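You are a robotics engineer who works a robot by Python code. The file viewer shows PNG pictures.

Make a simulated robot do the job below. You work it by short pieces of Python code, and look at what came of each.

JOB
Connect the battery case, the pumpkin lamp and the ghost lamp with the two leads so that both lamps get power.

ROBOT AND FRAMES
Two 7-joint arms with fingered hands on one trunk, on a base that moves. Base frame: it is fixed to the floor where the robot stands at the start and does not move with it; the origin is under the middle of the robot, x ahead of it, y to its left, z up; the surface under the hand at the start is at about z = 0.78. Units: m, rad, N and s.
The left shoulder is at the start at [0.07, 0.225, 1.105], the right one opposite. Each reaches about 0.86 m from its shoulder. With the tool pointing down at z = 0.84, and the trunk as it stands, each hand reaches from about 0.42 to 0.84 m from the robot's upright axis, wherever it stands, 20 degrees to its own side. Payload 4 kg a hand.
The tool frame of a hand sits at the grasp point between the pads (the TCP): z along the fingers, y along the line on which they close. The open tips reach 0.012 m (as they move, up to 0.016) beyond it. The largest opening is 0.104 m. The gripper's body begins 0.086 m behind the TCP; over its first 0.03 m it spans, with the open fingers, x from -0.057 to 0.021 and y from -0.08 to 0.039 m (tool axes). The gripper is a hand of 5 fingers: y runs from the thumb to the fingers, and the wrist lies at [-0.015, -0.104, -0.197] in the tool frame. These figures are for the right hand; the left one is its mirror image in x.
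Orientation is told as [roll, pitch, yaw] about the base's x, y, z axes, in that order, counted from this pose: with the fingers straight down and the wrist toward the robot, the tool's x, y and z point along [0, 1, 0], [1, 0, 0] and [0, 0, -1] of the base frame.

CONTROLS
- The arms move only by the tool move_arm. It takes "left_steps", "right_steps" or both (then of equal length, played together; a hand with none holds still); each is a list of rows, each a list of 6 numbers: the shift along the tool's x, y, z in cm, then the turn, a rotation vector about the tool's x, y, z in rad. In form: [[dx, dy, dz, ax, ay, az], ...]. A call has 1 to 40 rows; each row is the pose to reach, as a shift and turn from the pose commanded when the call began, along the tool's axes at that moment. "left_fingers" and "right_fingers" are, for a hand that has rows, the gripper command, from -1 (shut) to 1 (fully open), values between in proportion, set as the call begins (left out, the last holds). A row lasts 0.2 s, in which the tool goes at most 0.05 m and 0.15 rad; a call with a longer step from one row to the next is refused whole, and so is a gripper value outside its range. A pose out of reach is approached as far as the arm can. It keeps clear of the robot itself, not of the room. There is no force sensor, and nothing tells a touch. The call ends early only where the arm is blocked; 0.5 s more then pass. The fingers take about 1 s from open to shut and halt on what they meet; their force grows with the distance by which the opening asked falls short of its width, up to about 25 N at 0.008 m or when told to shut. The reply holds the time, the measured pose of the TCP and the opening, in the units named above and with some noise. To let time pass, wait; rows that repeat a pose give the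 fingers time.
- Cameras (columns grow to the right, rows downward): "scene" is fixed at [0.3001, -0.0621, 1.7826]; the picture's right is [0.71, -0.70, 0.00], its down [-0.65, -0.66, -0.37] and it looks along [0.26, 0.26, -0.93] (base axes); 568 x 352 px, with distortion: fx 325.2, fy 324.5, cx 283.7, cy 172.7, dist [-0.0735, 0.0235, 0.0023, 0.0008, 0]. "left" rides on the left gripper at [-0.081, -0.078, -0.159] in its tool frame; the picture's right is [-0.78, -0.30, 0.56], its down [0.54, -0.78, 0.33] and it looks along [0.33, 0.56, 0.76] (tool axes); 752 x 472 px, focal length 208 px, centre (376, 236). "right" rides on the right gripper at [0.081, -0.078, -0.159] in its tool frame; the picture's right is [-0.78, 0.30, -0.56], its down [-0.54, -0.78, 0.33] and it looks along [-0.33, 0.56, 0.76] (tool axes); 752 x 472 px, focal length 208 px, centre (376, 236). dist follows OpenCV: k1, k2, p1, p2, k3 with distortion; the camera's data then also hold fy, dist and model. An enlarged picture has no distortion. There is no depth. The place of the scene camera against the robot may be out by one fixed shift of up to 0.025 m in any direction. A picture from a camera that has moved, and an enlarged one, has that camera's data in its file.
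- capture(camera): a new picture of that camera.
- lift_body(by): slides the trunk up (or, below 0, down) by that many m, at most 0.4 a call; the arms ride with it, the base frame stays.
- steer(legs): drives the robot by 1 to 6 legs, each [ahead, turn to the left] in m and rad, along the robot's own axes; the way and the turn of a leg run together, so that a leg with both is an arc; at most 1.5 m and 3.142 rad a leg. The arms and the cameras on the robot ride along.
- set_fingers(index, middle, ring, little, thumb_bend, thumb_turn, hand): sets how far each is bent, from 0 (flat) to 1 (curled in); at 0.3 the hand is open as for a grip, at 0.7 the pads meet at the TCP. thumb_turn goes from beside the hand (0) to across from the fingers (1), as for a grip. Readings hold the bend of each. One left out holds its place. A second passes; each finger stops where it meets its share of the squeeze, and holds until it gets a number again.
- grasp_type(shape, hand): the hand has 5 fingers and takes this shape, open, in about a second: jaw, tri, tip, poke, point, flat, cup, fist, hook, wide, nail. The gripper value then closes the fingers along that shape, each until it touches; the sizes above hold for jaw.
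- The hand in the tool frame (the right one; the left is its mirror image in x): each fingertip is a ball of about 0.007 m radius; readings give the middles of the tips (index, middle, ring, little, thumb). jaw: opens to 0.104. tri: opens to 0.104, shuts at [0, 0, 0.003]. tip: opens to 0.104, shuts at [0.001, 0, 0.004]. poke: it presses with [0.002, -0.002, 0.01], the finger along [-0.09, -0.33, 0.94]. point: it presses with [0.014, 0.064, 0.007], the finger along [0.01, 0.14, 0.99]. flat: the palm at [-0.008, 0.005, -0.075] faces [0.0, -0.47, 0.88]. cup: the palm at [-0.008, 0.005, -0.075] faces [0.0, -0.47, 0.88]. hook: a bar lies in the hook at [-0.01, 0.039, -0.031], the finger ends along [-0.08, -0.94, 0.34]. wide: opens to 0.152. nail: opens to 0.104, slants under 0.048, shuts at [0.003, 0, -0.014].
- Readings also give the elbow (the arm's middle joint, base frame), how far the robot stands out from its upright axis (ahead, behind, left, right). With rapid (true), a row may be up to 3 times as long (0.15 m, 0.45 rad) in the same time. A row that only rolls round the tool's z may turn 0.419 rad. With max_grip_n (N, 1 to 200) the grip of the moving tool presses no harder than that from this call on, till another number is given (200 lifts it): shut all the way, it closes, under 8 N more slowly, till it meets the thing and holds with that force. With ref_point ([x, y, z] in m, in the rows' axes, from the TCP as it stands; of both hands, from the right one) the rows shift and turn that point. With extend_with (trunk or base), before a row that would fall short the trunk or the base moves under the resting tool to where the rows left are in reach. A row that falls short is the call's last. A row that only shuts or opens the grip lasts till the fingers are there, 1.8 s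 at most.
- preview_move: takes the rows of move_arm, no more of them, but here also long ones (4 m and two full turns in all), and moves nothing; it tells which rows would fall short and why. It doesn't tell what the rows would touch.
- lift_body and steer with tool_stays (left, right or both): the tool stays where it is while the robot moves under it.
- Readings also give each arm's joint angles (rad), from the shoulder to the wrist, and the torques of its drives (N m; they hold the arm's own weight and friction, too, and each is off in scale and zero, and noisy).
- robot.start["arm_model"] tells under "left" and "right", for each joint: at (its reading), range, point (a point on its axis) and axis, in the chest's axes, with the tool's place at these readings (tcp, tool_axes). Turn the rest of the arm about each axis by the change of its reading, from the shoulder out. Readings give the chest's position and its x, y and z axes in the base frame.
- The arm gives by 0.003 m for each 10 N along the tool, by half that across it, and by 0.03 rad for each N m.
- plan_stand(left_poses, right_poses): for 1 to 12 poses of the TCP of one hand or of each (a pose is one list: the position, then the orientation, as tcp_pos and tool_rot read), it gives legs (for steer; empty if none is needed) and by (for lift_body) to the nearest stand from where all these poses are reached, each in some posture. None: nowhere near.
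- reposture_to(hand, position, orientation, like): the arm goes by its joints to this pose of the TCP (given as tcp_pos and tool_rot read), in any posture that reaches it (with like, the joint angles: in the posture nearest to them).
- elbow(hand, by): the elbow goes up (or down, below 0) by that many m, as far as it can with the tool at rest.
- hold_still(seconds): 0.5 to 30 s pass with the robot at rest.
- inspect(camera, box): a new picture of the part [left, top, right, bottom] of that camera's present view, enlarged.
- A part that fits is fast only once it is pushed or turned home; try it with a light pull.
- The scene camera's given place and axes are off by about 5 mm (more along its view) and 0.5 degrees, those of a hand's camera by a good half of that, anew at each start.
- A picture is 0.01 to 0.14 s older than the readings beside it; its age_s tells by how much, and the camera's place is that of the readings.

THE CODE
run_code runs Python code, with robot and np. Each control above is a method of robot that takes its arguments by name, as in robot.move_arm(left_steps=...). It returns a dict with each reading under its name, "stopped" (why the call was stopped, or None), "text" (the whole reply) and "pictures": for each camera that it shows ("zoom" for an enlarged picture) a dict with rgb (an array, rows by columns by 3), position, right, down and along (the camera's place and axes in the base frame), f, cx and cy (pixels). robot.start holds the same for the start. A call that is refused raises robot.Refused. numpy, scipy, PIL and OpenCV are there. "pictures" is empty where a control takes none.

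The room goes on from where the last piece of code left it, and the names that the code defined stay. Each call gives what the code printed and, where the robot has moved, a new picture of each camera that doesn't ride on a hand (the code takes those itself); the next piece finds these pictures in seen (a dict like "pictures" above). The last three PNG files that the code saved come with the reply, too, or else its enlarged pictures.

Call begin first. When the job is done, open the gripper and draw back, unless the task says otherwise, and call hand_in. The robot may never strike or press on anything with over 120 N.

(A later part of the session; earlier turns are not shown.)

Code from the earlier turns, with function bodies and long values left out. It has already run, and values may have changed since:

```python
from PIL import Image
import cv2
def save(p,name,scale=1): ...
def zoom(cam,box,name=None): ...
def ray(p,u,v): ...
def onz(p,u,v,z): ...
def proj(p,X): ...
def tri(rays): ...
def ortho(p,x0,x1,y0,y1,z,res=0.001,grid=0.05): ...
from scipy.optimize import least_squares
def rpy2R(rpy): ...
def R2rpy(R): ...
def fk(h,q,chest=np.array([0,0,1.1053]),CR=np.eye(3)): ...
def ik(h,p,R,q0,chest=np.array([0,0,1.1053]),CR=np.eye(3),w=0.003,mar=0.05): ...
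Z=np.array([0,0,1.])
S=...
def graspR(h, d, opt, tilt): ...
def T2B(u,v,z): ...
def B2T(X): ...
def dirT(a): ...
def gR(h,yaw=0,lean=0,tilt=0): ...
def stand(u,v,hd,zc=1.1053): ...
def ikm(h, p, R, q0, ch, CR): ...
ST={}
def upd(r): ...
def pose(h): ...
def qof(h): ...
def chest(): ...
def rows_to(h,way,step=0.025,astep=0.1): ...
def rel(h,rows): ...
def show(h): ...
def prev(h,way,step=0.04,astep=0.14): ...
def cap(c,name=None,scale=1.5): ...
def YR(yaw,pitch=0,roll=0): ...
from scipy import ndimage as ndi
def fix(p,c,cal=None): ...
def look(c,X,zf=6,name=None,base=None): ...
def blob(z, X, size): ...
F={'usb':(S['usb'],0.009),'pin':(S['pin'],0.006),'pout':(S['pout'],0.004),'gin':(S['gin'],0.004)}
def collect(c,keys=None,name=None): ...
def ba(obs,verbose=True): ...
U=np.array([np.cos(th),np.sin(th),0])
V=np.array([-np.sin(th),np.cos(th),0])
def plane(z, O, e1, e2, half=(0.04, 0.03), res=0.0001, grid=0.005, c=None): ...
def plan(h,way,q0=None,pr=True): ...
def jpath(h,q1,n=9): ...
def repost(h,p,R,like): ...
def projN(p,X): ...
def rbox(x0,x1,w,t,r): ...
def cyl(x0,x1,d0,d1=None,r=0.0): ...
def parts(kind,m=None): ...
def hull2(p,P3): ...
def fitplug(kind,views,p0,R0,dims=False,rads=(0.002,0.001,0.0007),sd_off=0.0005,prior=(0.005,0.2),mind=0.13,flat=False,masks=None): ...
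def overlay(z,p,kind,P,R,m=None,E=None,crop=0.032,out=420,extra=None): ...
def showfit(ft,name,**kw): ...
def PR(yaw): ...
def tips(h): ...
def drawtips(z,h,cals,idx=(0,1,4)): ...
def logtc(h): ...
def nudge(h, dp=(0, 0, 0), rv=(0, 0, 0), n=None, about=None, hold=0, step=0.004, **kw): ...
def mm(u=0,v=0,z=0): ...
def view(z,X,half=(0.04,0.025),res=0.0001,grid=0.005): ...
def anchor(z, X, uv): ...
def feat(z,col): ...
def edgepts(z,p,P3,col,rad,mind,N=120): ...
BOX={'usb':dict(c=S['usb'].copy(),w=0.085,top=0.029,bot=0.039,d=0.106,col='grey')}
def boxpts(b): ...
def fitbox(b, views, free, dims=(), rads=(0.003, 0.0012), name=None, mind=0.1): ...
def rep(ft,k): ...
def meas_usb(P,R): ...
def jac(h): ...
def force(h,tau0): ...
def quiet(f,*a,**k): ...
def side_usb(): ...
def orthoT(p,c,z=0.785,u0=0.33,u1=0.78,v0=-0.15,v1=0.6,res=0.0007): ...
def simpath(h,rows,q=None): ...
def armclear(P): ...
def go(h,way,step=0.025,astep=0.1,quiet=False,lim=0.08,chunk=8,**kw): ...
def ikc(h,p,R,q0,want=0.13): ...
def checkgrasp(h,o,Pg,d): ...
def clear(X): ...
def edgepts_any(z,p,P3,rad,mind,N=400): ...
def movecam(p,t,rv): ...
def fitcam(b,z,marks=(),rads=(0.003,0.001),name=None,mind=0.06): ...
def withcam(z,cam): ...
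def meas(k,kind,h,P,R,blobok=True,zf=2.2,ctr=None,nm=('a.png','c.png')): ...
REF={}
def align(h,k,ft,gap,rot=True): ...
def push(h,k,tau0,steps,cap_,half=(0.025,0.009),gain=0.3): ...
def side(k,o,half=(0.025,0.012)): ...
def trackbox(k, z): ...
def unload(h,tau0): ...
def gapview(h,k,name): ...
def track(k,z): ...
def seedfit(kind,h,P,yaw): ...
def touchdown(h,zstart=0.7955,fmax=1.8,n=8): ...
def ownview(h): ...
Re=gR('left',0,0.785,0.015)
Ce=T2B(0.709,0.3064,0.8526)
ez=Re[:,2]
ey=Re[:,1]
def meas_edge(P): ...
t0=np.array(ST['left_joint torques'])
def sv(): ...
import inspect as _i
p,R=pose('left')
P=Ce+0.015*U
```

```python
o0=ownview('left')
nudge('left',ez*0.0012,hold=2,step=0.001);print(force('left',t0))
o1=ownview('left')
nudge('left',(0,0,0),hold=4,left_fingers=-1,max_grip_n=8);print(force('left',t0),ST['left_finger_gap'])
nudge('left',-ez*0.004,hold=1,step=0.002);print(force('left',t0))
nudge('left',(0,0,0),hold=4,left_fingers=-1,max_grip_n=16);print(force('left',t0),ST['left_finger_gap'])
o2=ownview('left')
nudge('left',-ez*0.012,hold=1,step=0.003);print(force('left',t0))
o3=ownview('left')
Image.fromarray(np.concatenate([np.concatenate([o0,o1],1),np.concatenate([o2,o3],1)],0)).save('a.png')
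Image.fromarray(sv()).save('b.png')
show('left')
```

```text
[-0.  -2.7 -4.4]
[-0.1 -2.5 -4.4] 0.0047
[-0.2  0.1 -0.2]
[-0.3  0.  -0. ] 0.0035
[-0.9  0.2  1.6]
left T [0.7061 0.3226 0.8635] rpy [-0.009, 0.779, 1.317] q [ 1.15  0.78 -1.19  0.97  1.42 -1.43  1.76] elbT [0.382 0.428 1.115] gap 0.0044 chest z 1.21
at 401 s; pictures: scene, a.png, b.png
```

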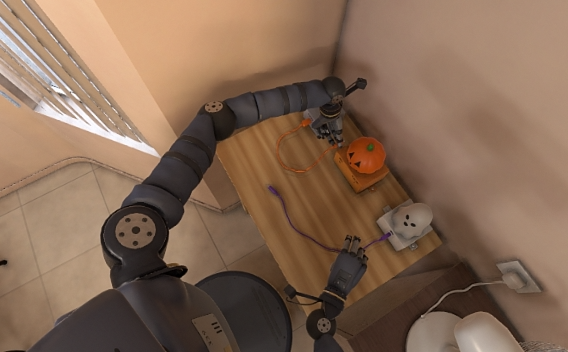

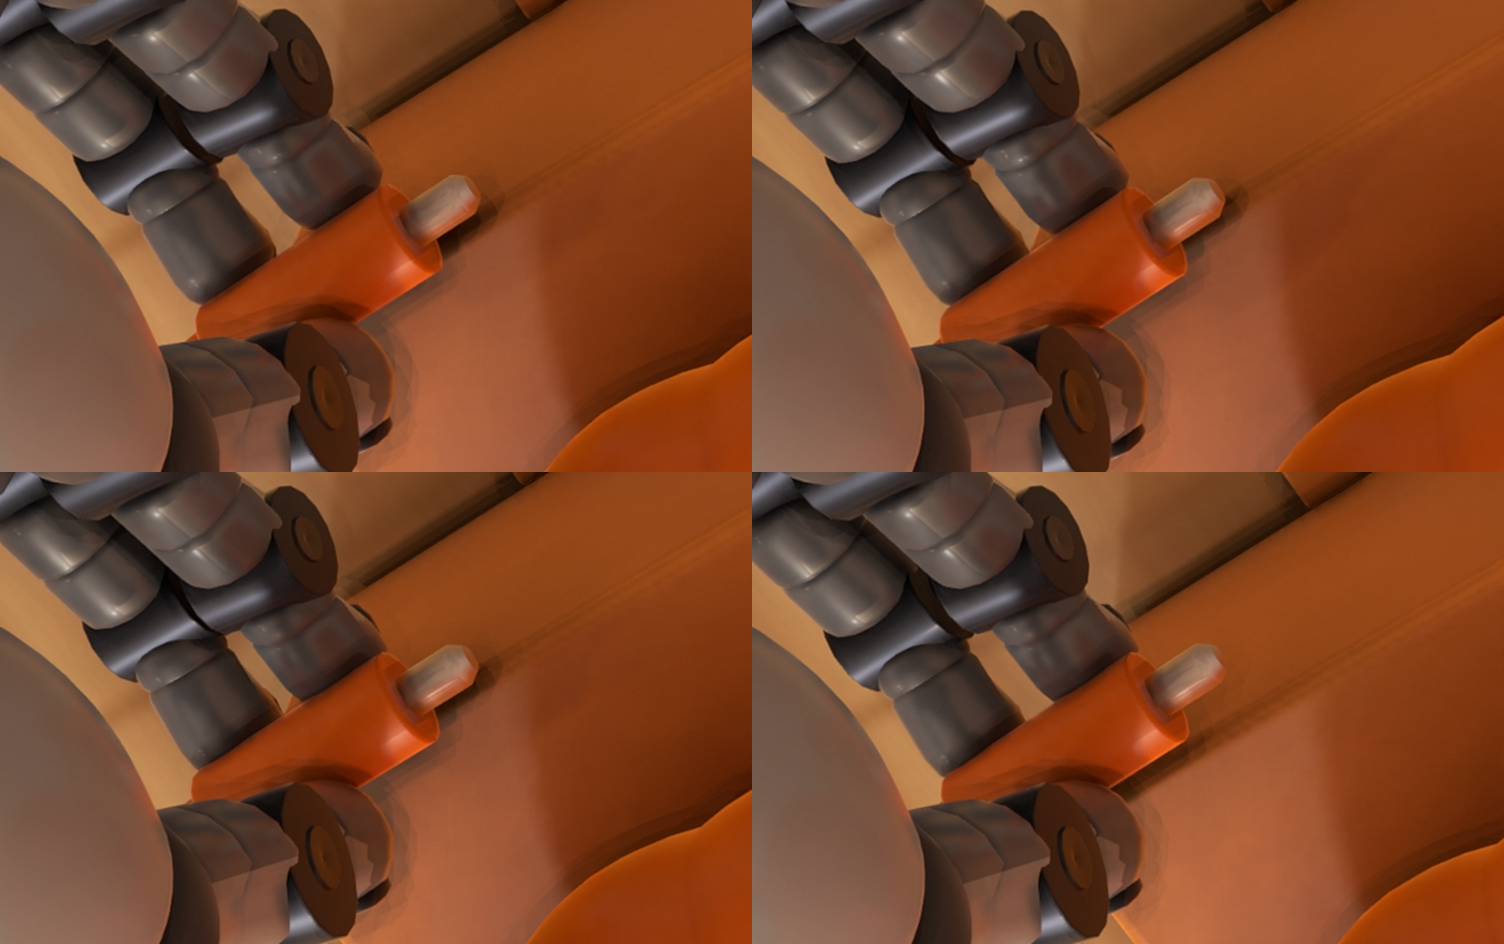

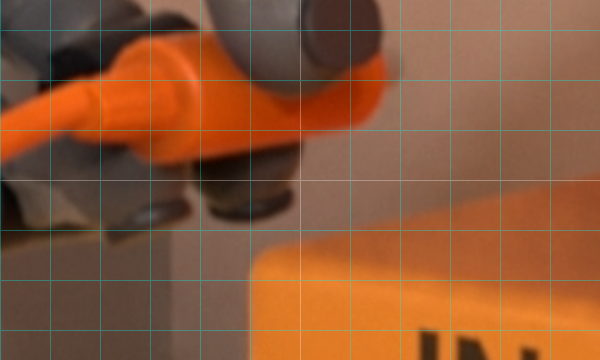

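```python
Rp=gR('left',0,0.5,0.015)
ok=go('left',[(T2B(0.65,0.318,0.864),Re)],step=0.015)
if ok: ok=go('left',[(T2B(0.645,0.285,0.835),Rp),(T2B(0.648,0.281,0.824),Rp)],step=0.012,astep=0.06)
Image.fromarray(ownview('left')).save('a.png')
print(ST['left_finger_gap'])
```

```text
err mm [ 0.9 -1.6  1.5] pred elb [0.336 0.47  1.117] clear 0.108 wall
left T [0.6509 0.3164 0.8655] rpy [-0.023, 0.786, 1.314] q [ 1.08  0.97 -1.21  1.32  1.44 -1.39  1.92] elbT [0.337 0.471 1.119] gap 0.0044 chest z 1.2098
err mm [-0.3  0.7 -1.4] pred elb [0.367 0.438 1.107] clear 0.111 wall
left T [0.6477 0.2817 0.8226] rpy [-0.009, 0.503, 1.32] q [ 1.09  0.83 -1.33  1.39  1.16 -1.47  2.19] elbT [0.365 0.438 1.105] gap 0.0044 chest z 1.2094
0.0044
at 404 s; pictures: scene, a.png
```

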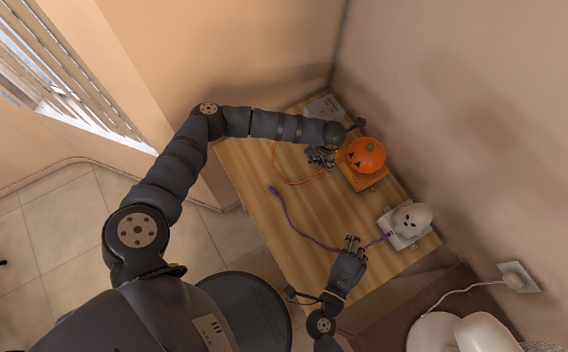

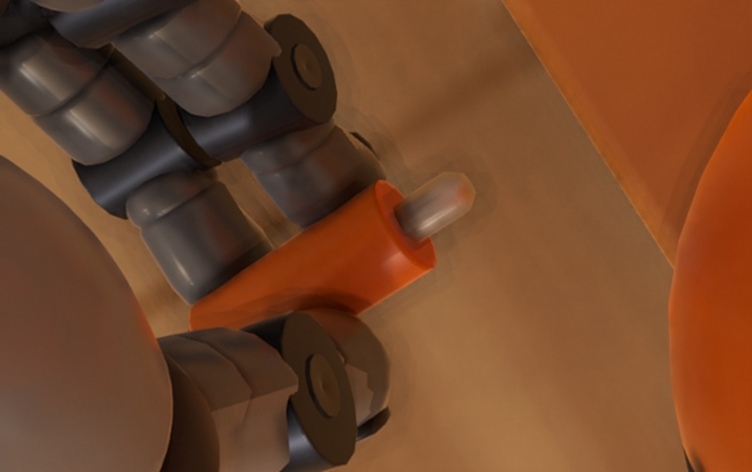

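```python
ok=go('right',[(T2B(0.58,0.08,0.91),YR(0.7,-0.85)),(T2B(0.62,0.125,0.895),YR(0.9,-0.85))])
p,R=pose('left')
kw=dict(zf=2.5,ctr=S['pin']+0.01*U+0.02*V)
ft=meas('pin','barrel','left',p+0.016*U+0.004*R[:,2]-0.004*R[:,1],PR(0),**kw)
cap('right','b.png')
```

```text
err mm [-1.4 -1.8 -2.2] pred elb [ 0.349 -0.325  0.987] clear 0.095 cab
right T [0.6186 0.1232 0.8928] rpy [0.003, -0.846, 0.639] q [ 0.78  0.32 -1.35  1.53 -0.78 -0.22  1.63] elbT [ 0.35  -0.326  0.987] gap 0.0194 chest z 1.211
right anchor shift mm [1.6102 1.3133]
left cam shift mm [-0.4 -1.4  0.2] turn [-0.0019  0.0007 -0.0017] 104
front T [0.6641 0.2769 0.821 ] yaw 0.022 pitch(up) 0.007 roll -0.001 off [ 0.05 -0.   -0.02 -0.03] {'L': 0.03, 'w': 0.012, 'l': 0.009, 'tw': 0.0055}
tip - socket mm [-19.57   3.04   0.14]
at 405 s; pictures: scene, a.png, c.png, b.png
```

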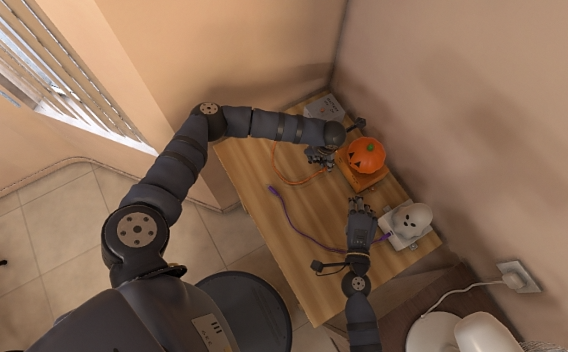

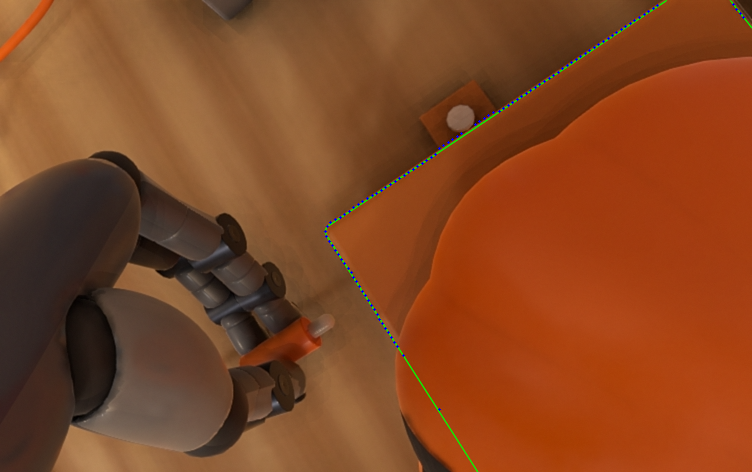

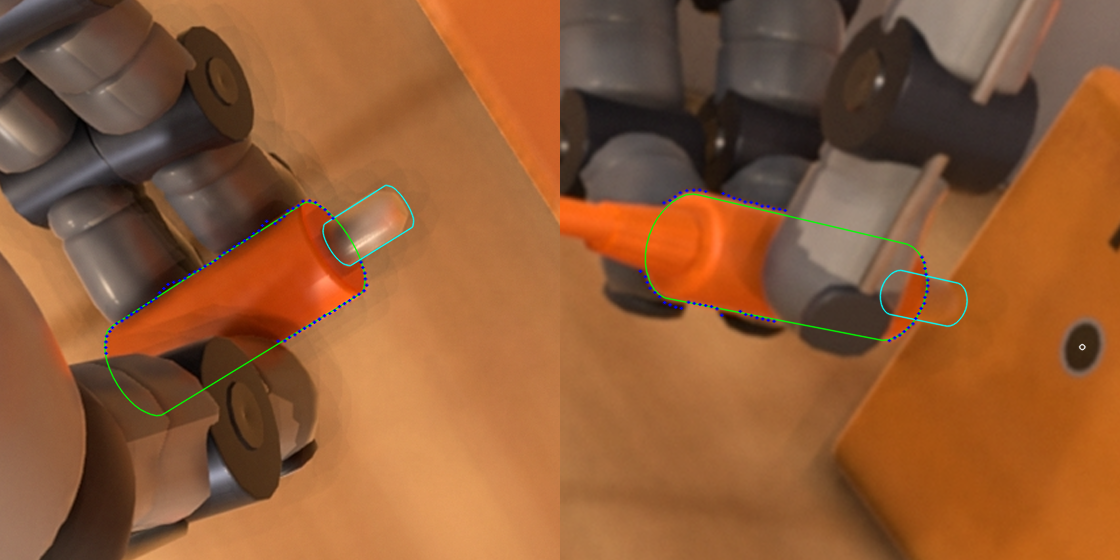

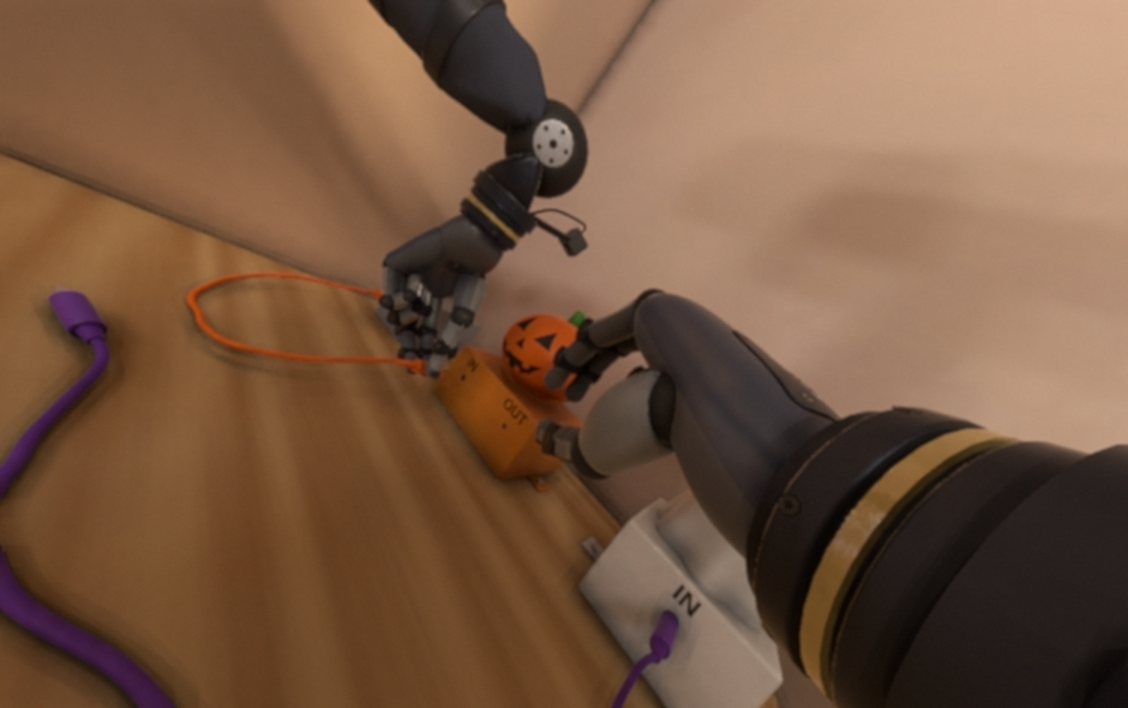

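```python
Pn=align('left','pin',ft,0.006)
ft=meas('pin','barrel','left',Pn,PR(0),blobok=False,**kw)
```

```text
match 0.99 right anchor shift mm [ 0.2875 -0.9233]
left cam shift mm [-0.3 -2.5  0. ] turn [-0.0034  0.0005 -0.0005] 129
front T [0.6786 0.2722 0.8212] yaw 0.011 pitch(up) 0.027 roll -0.000 off [-0.01 -0.02  0.03  0.01] {'L': 0.03, 'w': 0.012, 'l': 0.009, 'tw': 0.0055}
tip - socket mm [-5.04 -1.8   0.56]
at 407 s; pictures: scene, a.png, c.png
```

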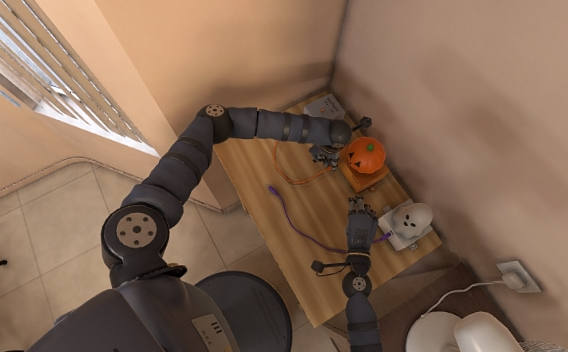

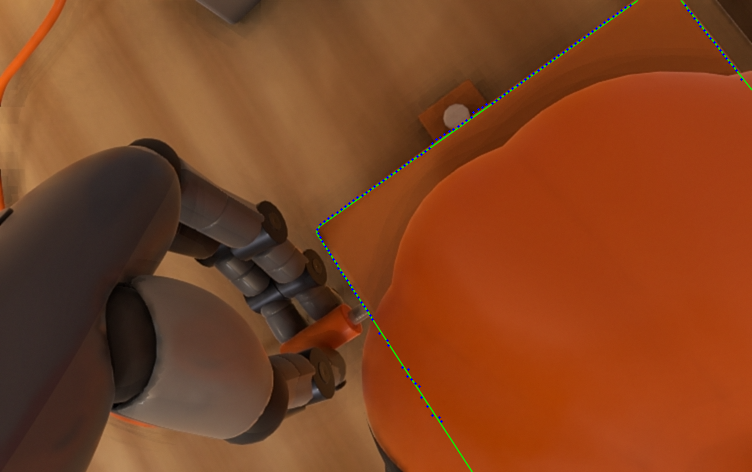

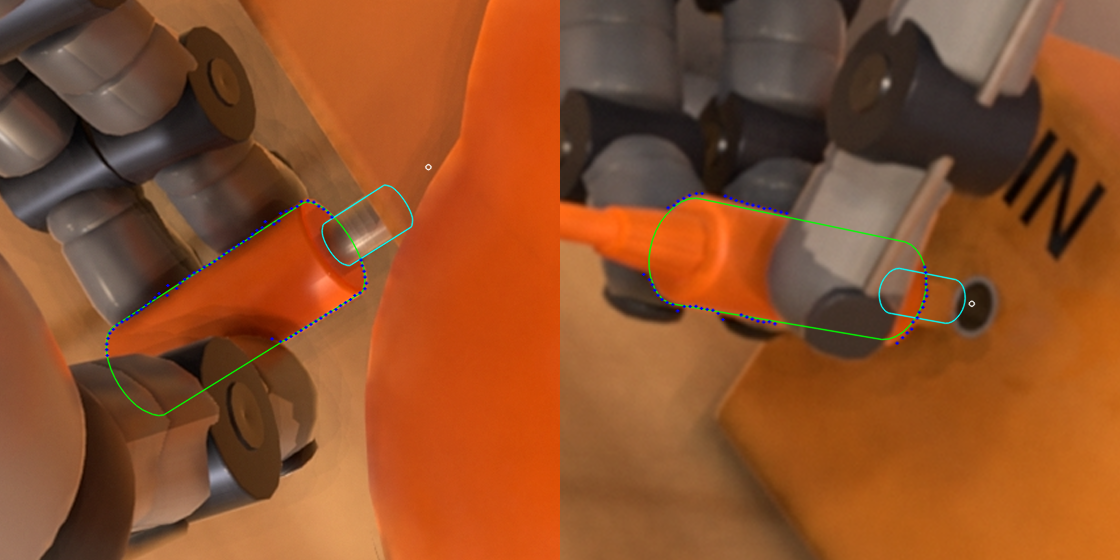

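```python
Pn=align('left','pin',ft,0.007,rot=False)
ft=meas('pin','barrel','left',Pn,PR(0),blobok=True,**kw)
ft=meas('pin','barrel','left',Pn,PR(0),blobok=True,**kw)
Image.fromarray(view(REF['pin'],S['pin']-0.008*U,(0.025,0.014),0.00005)).save('b.png')
```

```text
right anchor shift mm [ 0.4964 -0.6411]
left cam shift mm [-1.4 -1.8  0. ] turn [-0.0026  0.0022 -0.0012] 125
front T [0.6763 0.2745 0.8198] yaw 0.015 pitch(up) -0.039 roll -0.000 off [ 0.07  0.   -0.04 -0.04] {'L': 0.03, 'w': 0.012, 'l': 0.009, 'tw': 0.0055}
tip - socket mm [-7.4   0.59 -1.49]
right anchor shift mm [ 0.5012 -0.6403]
left cam shift mm [-1.4 -1.8  0. ] turn [-0.0026  0.0022 -0.0012] 125
front T [0.6763 0.2746 0.8198] yaw 0.016 pitch(up) -0.037 roll -0.000 off [ 0.08  0.01 -0.05 -0.05] {'L': 0.03, 'w': 0.012, 'l': 0.009, 'tw': 0.0055}
tip - socket mm [-7.38  0.63 -1.42]
at 408 s; pictures: scene, a.png, c.png, b.png
```

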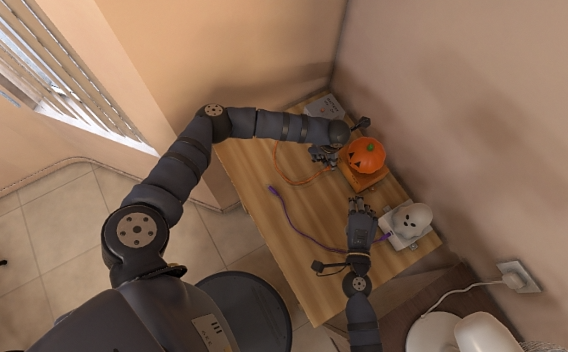

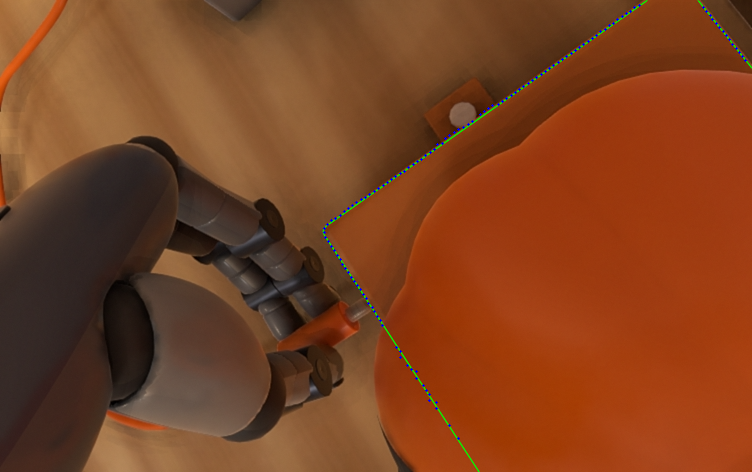

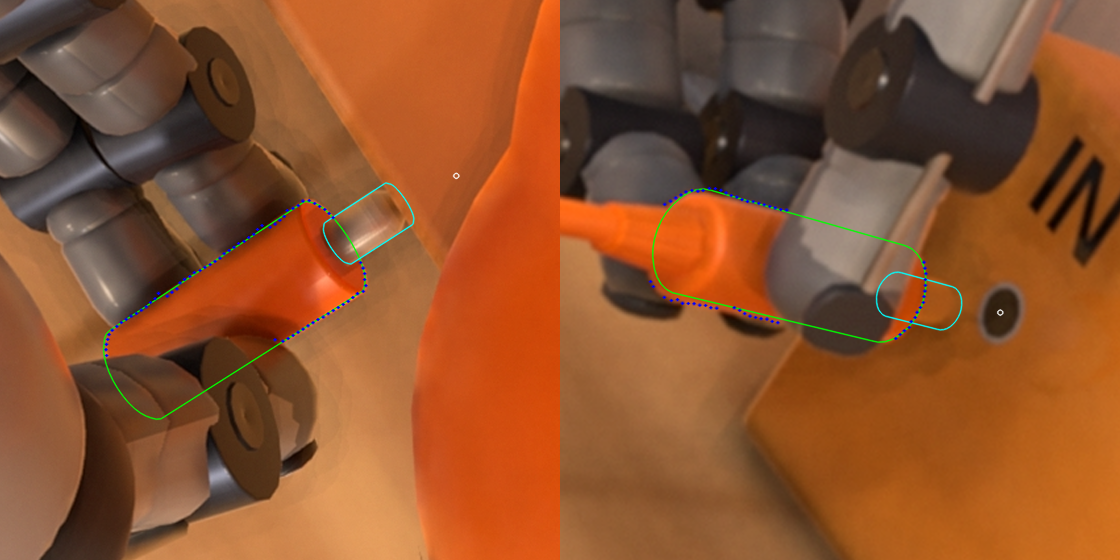

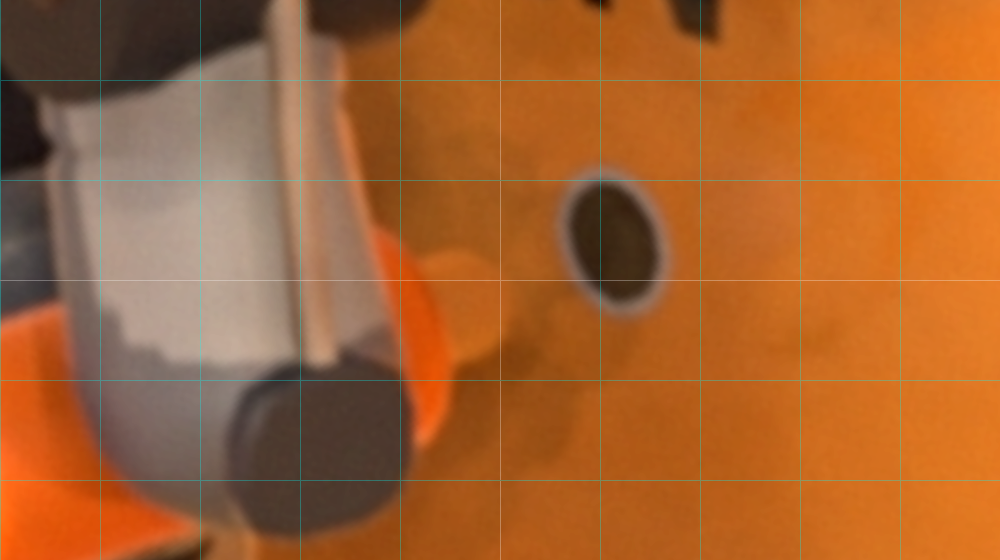

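```python
def axisview(z,k,half=(0.03,0.014),res=0.00006,r=0.00275):
    X=S[k]-0.012*U;im=view(z,X,half,res,0).copy()
    p=fix(z,z['cam']);d=X-p['position'];d/=np.linalg.norm(d);e1=np.cross(d,Z);e1/=np.linalg.norm(e1);e2=np.cross(e1,d)
    H,W=im.shape[:2]
    def pr(Q):
        v=Q-p['position'];t=((X-p['position'])@d)/(v@d);q=p['position']+v*t-X
        return (int(round((W/2+q@e1/res)*16)),int(round((H/2-q@e2/res)*16)))
    n=np.cross(d,U);n/=np.linalg.norm(n)
    im=np.ascontiguousarray(im)
    for off,col in[(r,(0,255,255)),(-r,(0,255,255)),(0.006,(0,255,0)),(-0.006,(0,255,0))]:
        for a in np.arange(0,0.05,0.002):
            cv2.circle(im,pr(S[k]-a*U+off*n),12,col,-1,cv2.LINE_AA,4)
    return im
vs=ft['views']
for pr_ in (0.2,0.02):
    f2=fitplug('barrel',vs,ft['P'],PR(0),rads=(0.0015,0.0008,0.0006),sd_off=0.00015,mind=0.12,prior=(0.005,pr_))
    showfit(f2,'c.png',out=560,extra=[S['pin']]);rep(f2,'pin')
Image.fromarray(np.concatenate([axisview(vs[1],'pin'),axisview(vs[0],'pin')],0)).save('b.png')
```

```text
front T [0.6763 0.2746 0.8201] yaw 0.015 pitch(up) 0.005 roll -0.000 off [ 0.08  0.01 -0.04 -0.05] {'L': 0.03, 'w': 0.012, 'l': 0.009, 'tw': 0.0055}
tip - socket mm [-7.43  0.61 -0.77]
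front T [0.6763 0.2745 0.82  ] yaw 0.012 pitch(up) 0.001 roll -0.000 off [ 0.07  0.01 -0.03 -0.05] {'L': 0.03, 'w': 0.012, 'l': 0.009, 'tw': 0.0055}
tip - socket mm [-7.42  0.54 -0.9 ]
at 408 s; pictures: c.png, b.png
```

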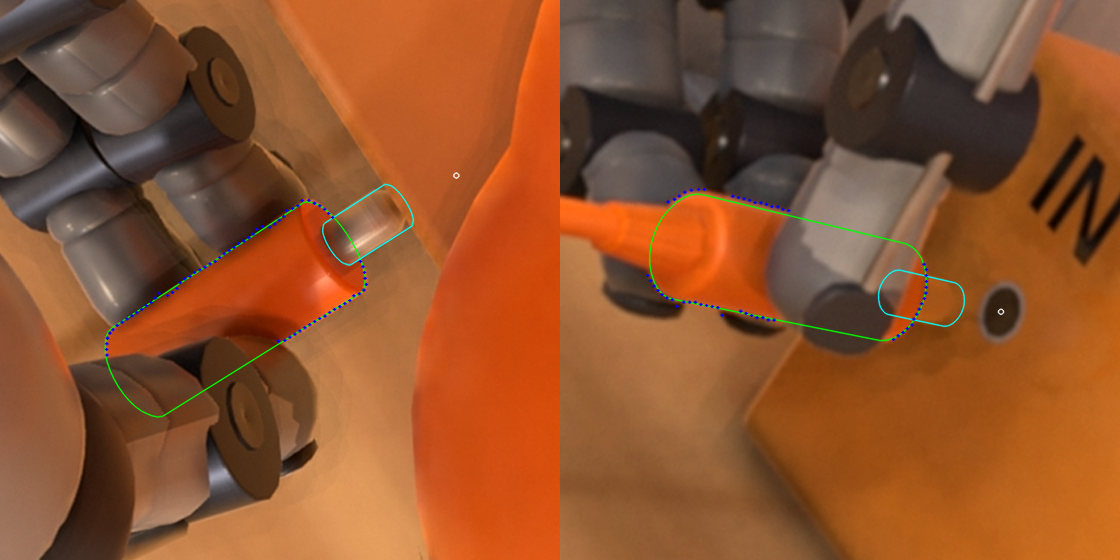

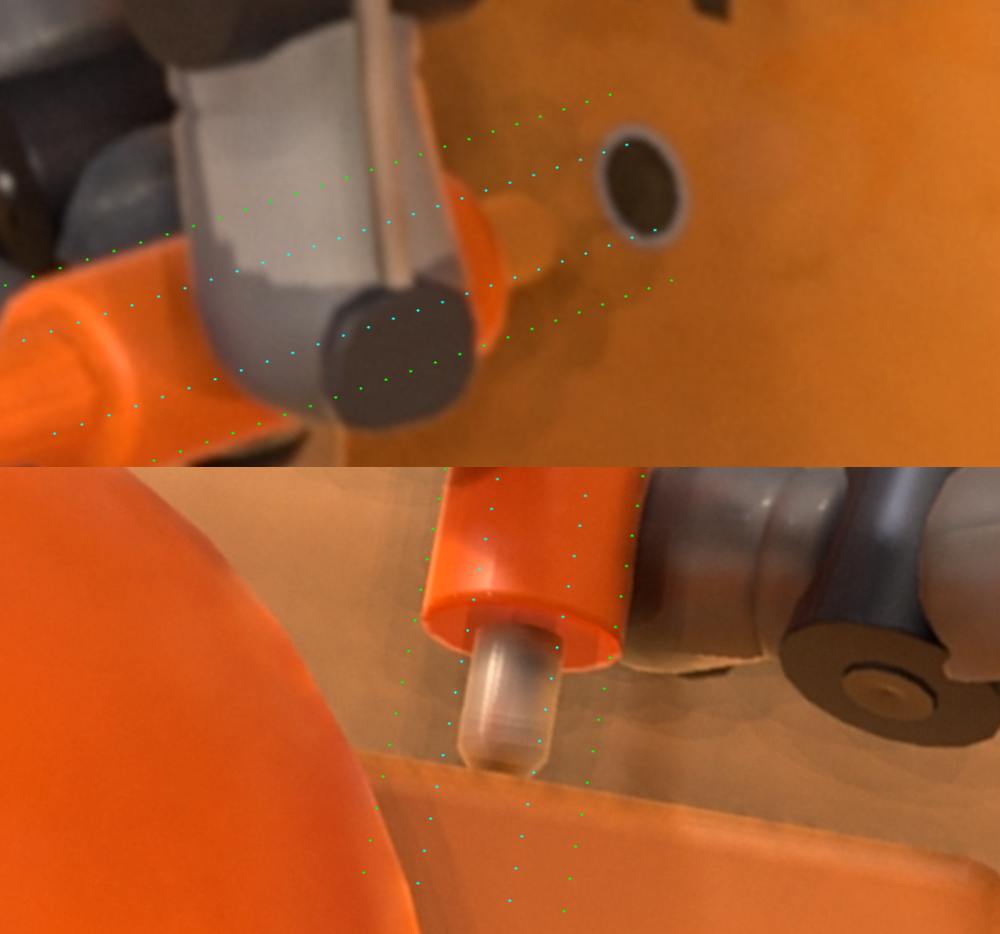

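```python
def meas2(k,kind,h,P,blobok=True,zf=2.5,ctr=None,r=0.00275,pr=0.03):
    o='left' if h=='right' else 'right'
    zo=look(o,S[k]-0.01*U,6)
    if blobok:
        b=blob(zo,S[k],F[k][1]);zo=anchor(zo,S[k],b[1]);REF[k]=zo
    else: zo=track(k,zo)
    zw=look(h,S[k]+0.02*U if ctr is None else ctr,zf);cam=fitcam(BOX[k],zw,name='a.png')
    zh=withcam(look(h,P,6),cam)
    ft=fitplug(kind,[zh,zo],P,PR(0),rads=(0.003,0.0015,0.0008),sd_off=0.00015,mind=0.12,prior=(0.005,0.02))
    ft=fitplug(kind,[zh,zo],ft['P'],ft['R'],rads=(0.0012,0.0008,0.0006),sd_off=0.00015,mind=0.12,prior=(0.005,pr))
    showfit(ft,'c.png',out=560,extra=[S[k]]);rep(ft,k)
    Image.fromarray(np.concatenate([axisview(zo,k,r=r),axisview(zh,k,r=r)],0)).save('b.png');return ft
nudge('left',mm(2.4,-0.55,0.75),rv=-0.01*Z,about=S['pin']-0.0074*U,hold=2,step=0.002)
ft=meas2('pin','barrel','left',S['pin']-0.014*U,blobok=False,**kw)
```

```text
match 0.99 right anchor shift mm [ 0.5817 -0.4725]
left cam shift mm [ 0.2 -2.  -0.6] turn [-0.0026 -0.0002 -0.0006] 108
front T [0.6792 0.2757 0.8195] yaw 0.024 pitch(up) -0.018 roll 0.000 off [ 0.02 -0.01  0.   -0.01] {'L': 0.03, 'w': 0.012, 'l': 0.009, 'tw': 0.0055}
tip - socket mm [-4.48  1.84 -1.55]
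at 409 s; pictures: scene, a.png, c.png, b.png
```

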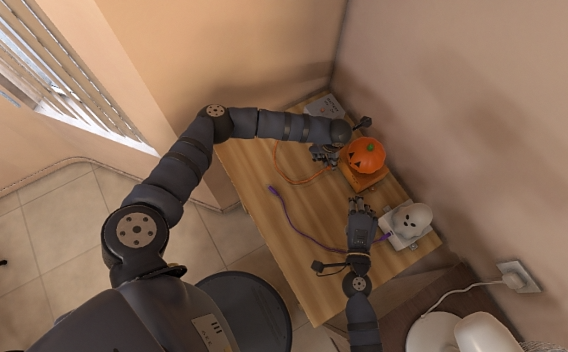

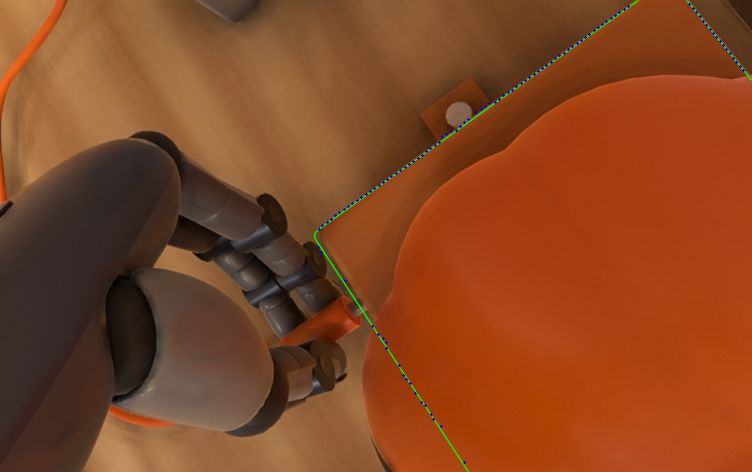

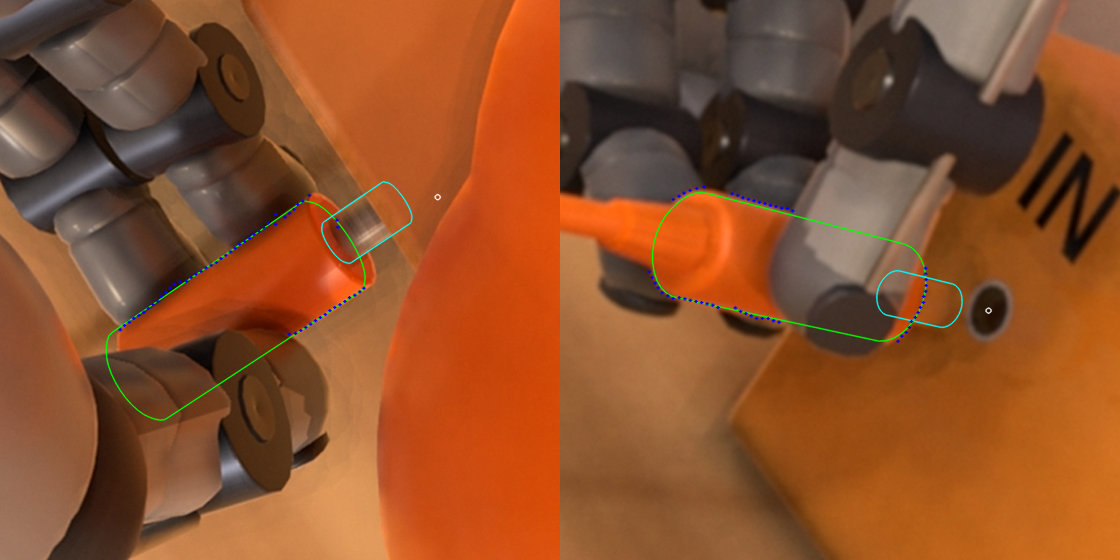

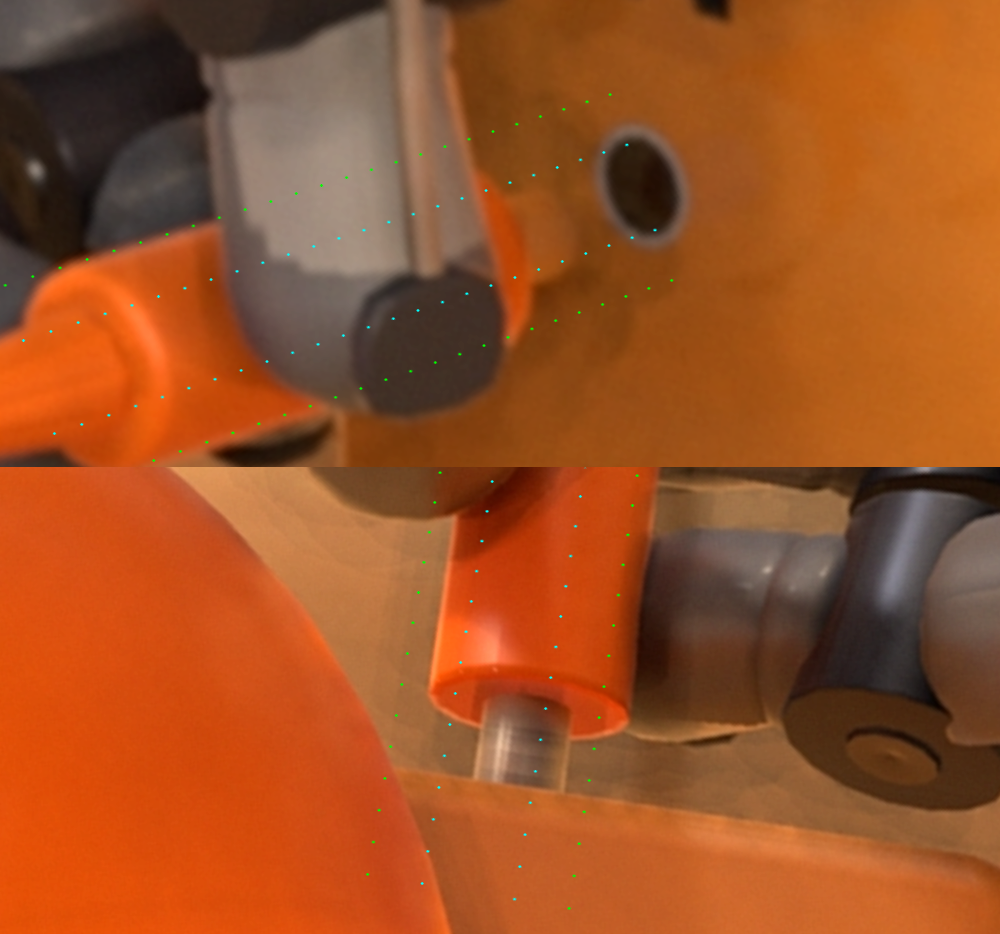

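```python
def edgescore(z,p,B,N=300):
    if 'lg' not in z:
        g=np.log(np.asarray(z['rgb']).astype(float)+15);z['lg']=[ndi.gaussian_filter(g[...,i],1.0) for i in range(3)]
    poly,_=hull2(p,B);cl=np.vstack([poly,poly[:1]]);seg=np.linalg.norm(np.diff(cl,axis=0),axis=1);cs=np.r_[0,np.cumsum(seg)]
    s=np.arange(0,cs[-1],3.);i=np.minimum(np.searchsorted(cs,s,'right')-1,len(seg)-1);d=(cl[i+1]-cl[i])/seg[i,None];q=cl[i]+d*(s-cs[i])[:,None];n=np.c_[d[:,1],-d[:,0]]
    H,W=z['lg'][0].shape;ok=(q[:,0]>3)&(q[:,0]<W-4)&(q[:,1]>3)&(q[:,1]<H-4);q,n=q[ok],n[ok]
    a,b=q-1.5*n,q+1.5*n
    dv=np.stack([ndi.map_coordinates(g,[a[:,1],a[:,0]],order=1)-ndi.map_coordinates(g,[b[:,1],b[:,0]],order=1) for g in z['lg']],1)
    return np.minimum(np.abs(dv[:,0]-dv[:,2])+0.5*np.abs(dv).mean(1),0.25).sum()
_fitcam0=fitcam
def fitcam(b,z,marks=(),rads=(0.0008,0.0006),name=None,mind=0.04):
    p0=fix(z,z['cam']);sc=p0['f']/((b['c']-p0['position'])@p0['along']);B=boxpts(b)
    g=np.arange(-4,4.01,0.4);best=max((edgescore(z,movecam(p0,mm(a,c,0),np.zeros(3)),B),a,c) for a in g for c in g)
    x=np.r_[mm(best[1],best[2],0),0,0,0]
    for rad in rads:
        E=edgepts_any(z,movecam(p0,x[:3],x[3:]),B,rad*sc,mind)
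        def f(x):
            p=movecam(p0,x[:3],x[3:]);_,eq=hull2(p,B);res=(E@eq[:,:2].T+eq[:,2]).max(1)/sc/0.0002
            res=np.sign(res)*np.sqrt(np.log1p(res**2))*0.3
            return np.r_[res,x[:3]/0.001,x[3:]/0.003]
        x=least_squares(f,x,x_scale=1e-3,max_nfev=40).x
    p=movecam(p0,x[:3],x[3:])
    if name:
        im=np.asarray(z['rgb']).astype(np.uint8).copy();poly,_=hull2(p,B)
        for q in E: cv2.circle(im,(int(q[0]),int(q[1])),1,(0,0,255),-1)
        cv2.polylines(im,[np.round(poly*16).astype(np.int32)],True,(0,255,0),1,cv2.LINE_AA,4)
        Image.fromarray(im).save(name)
    print(z['cam'],'coarse',np.round(best,1),'cam shift mm',(B2T(x[:3])*1000).round(1),'turn',B2T(x[3:]).round(4),len(E))
    return {k:p[k] for k in('position','right','down','along')}
ft=meas2('pin','barrel','left',S['pin']-0.014*U,blobok=True,**kw)
```

```text
right anchor shift mm [ 0.6701 -0.5039]
left coarse [50.7 -0.4 -2.4] cam shift mm [-0.5 -2.1  1.3] turn [-0.003   0.0006 -0.001 ] 123
front T [0.679  0.2755 0.8196] yaw 0.021 pitch(up) -0.016 roll -0.000 off [ 0.06  0.   -0.03 -0.04] {'L': 0.03, 'w': 0.012, 'l': 0.009, 'tw': 0.0055}
tip - socket mm [-4.68  1.57 -1.44]
at 409 s; pictures: a.png, c.png, b.png
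```

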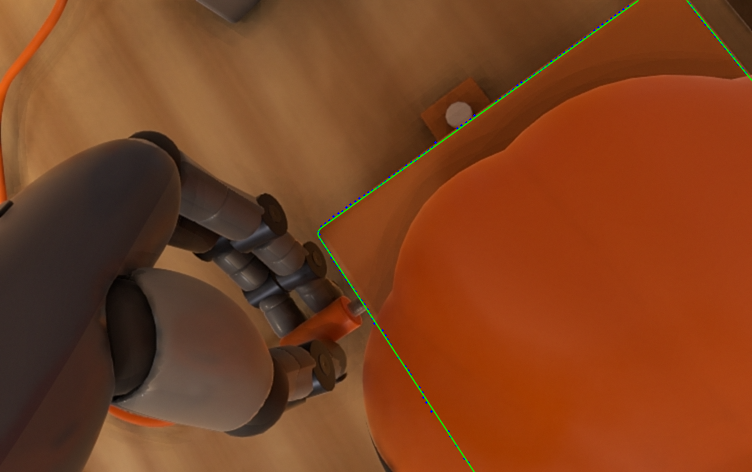

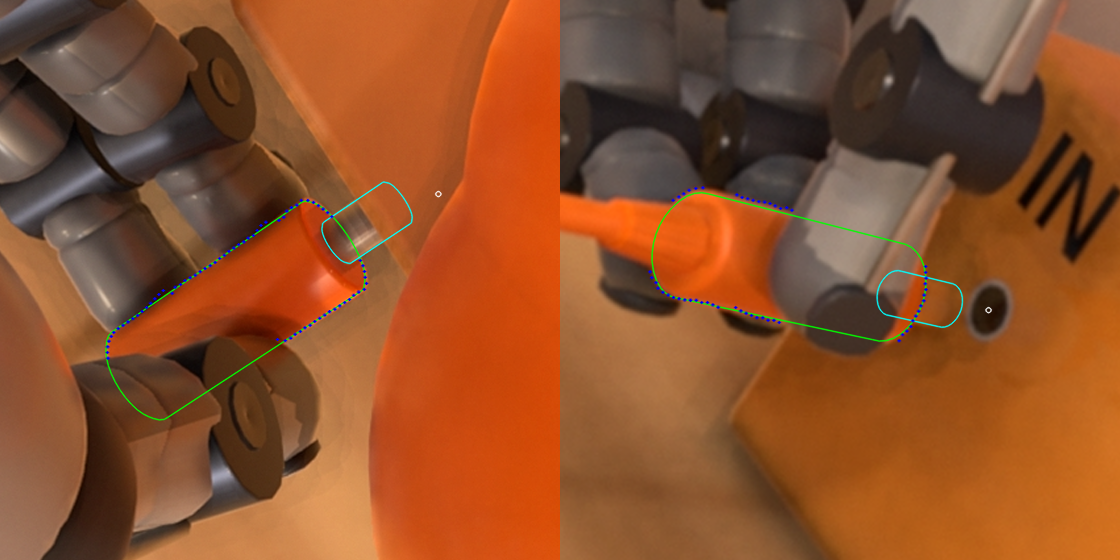

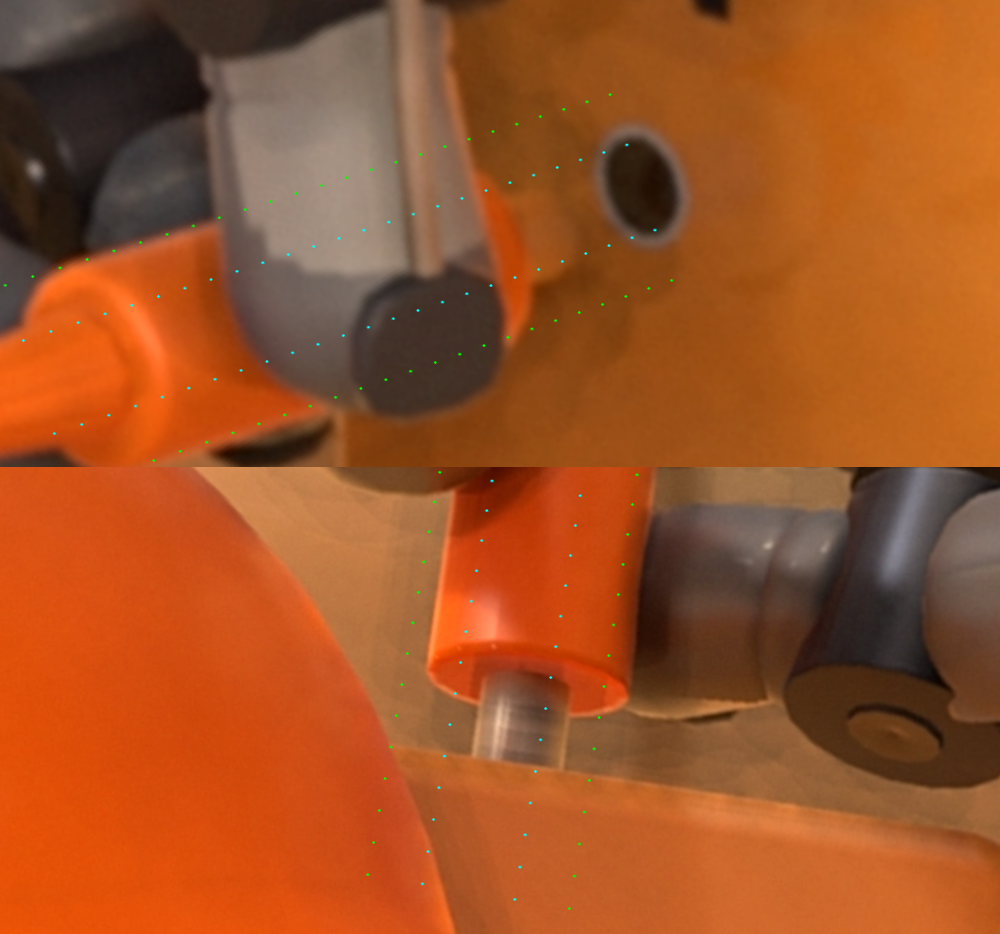

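```python
nudge('left',mm(0.3,-1.5,1.3),hold=2,step=0.002)
ft=meas2('pin','barrel','left',S['pin']-0.0135*U,blobok=False,**kw)
```

```text
match 0.99 right anchor shift mm [ 0.4991 -0.5292]
left coarse [27.9 -0.  -3.2] cam shift mm [ 0.2 -2.8  0.5] turn [-0.0041 -0.0002 -0.0015] 116
front T [0.6786 0.2754 0.8229] yaw 0.024 pitch(up) 0.039 roll -0.001 off [-0.09 -0.03  0.06  0.07] {'L': 0.03, 'w': 0.012, 'l': 0.009, 'tw': 0.0055}
tip - socket mm [-5.07  1.53  2.32]
at 410 s; pictures: scene, a.png, c.png, b.png
```

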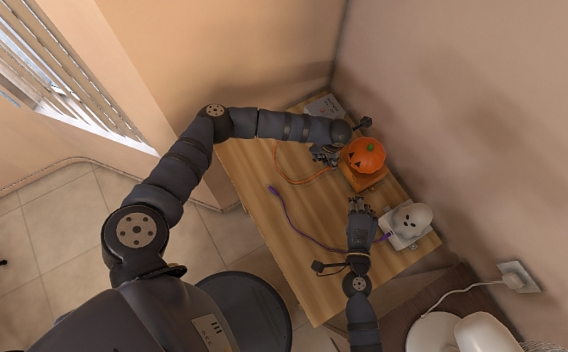

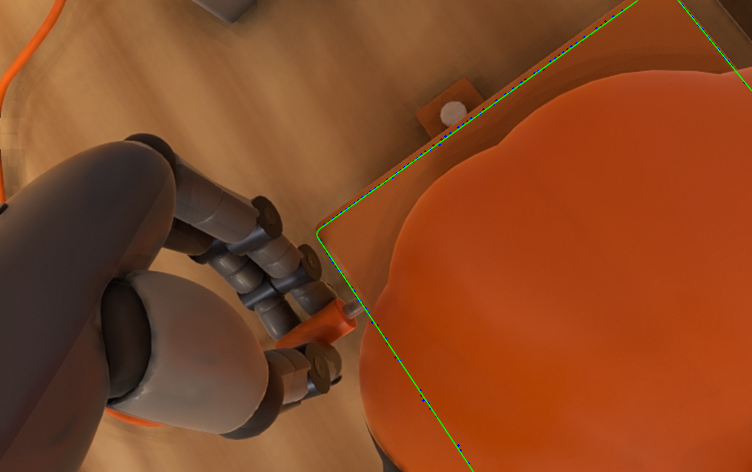

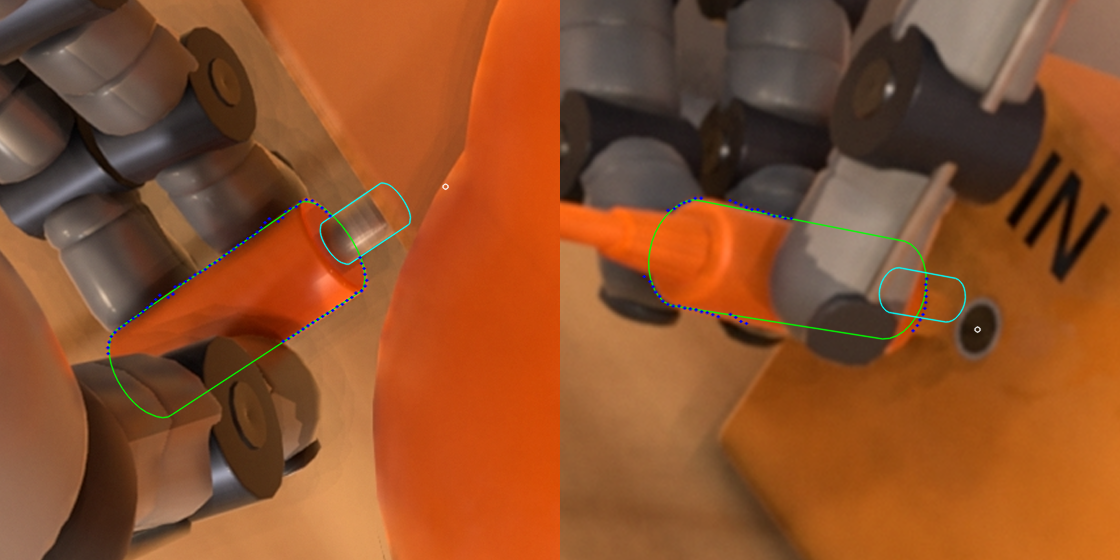

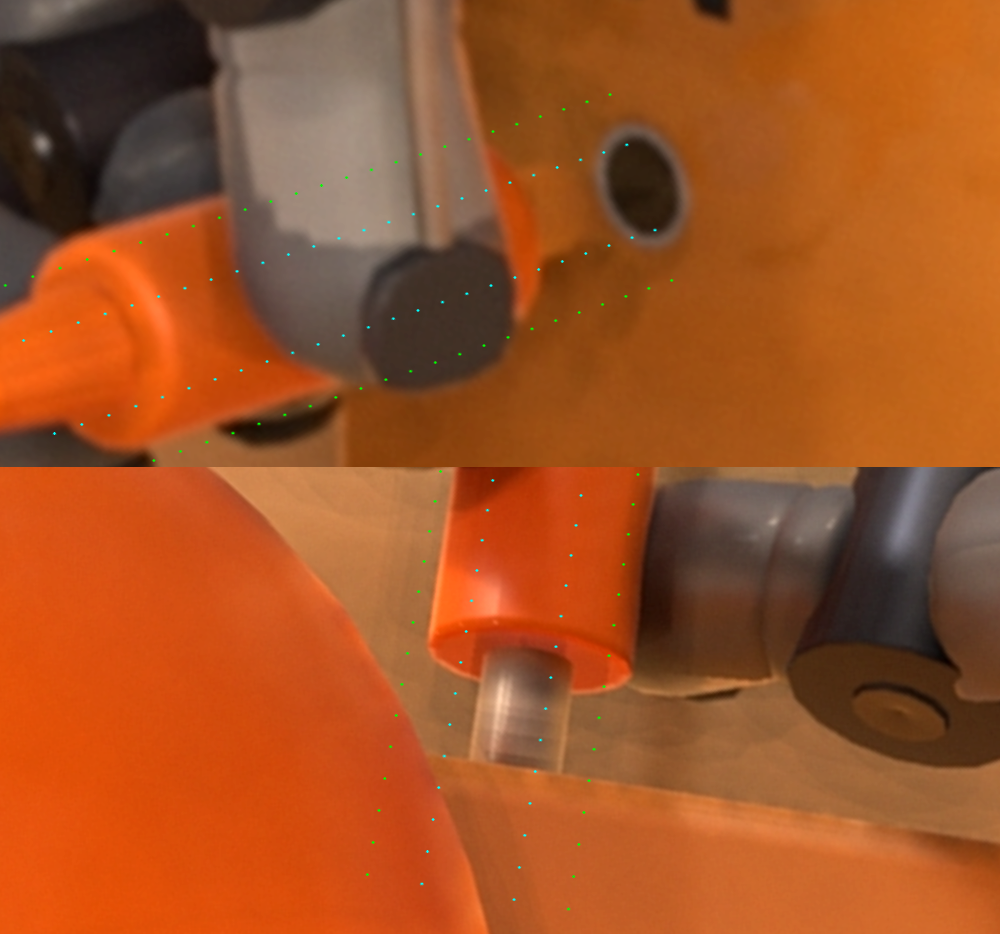

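```python
src=_i.getsource(fitcam).replace("g=np.arange(-4,4.01,0.4);best=max((edgescore(z,movecam(p0,mm(a,c,0),np.zeros(3)),B),a,c) for a in g for c in g)",
 "g=np.arange(-7.5,7.6,0.5);best=max((edgescore(z,movecam(p0,mm(a,c,0),np.zeros(3)),B),a,c) for a in g for c in g)")
exec(src)
ft=meas2('pin','barrel','left',S['pin']-0.0135*U,blobok=False,**kw)
```

```text
match 0.99 right anchor shift mm [ 0.4991 -0.5292]
left coarse [51.1  0.  -5.5] cam shift mm [ 0.1 -4.   0.4] turn [-0.0056 -0.0003 -0.0003] 122
front T [0.6783 0.2739 0.8218] yaw 0.020 pitch(up) -0.022 roll -0.001 off [ 0.05 -0.   -0.02 -0.03] {'L': 0.03, 'w': 0.012, 'l': 0.009, 'tw': 0.0055}
tip - socket mm [-5.37  0.02  0.63]
at 410 s; pictures: a.png, c.png, b.png
```

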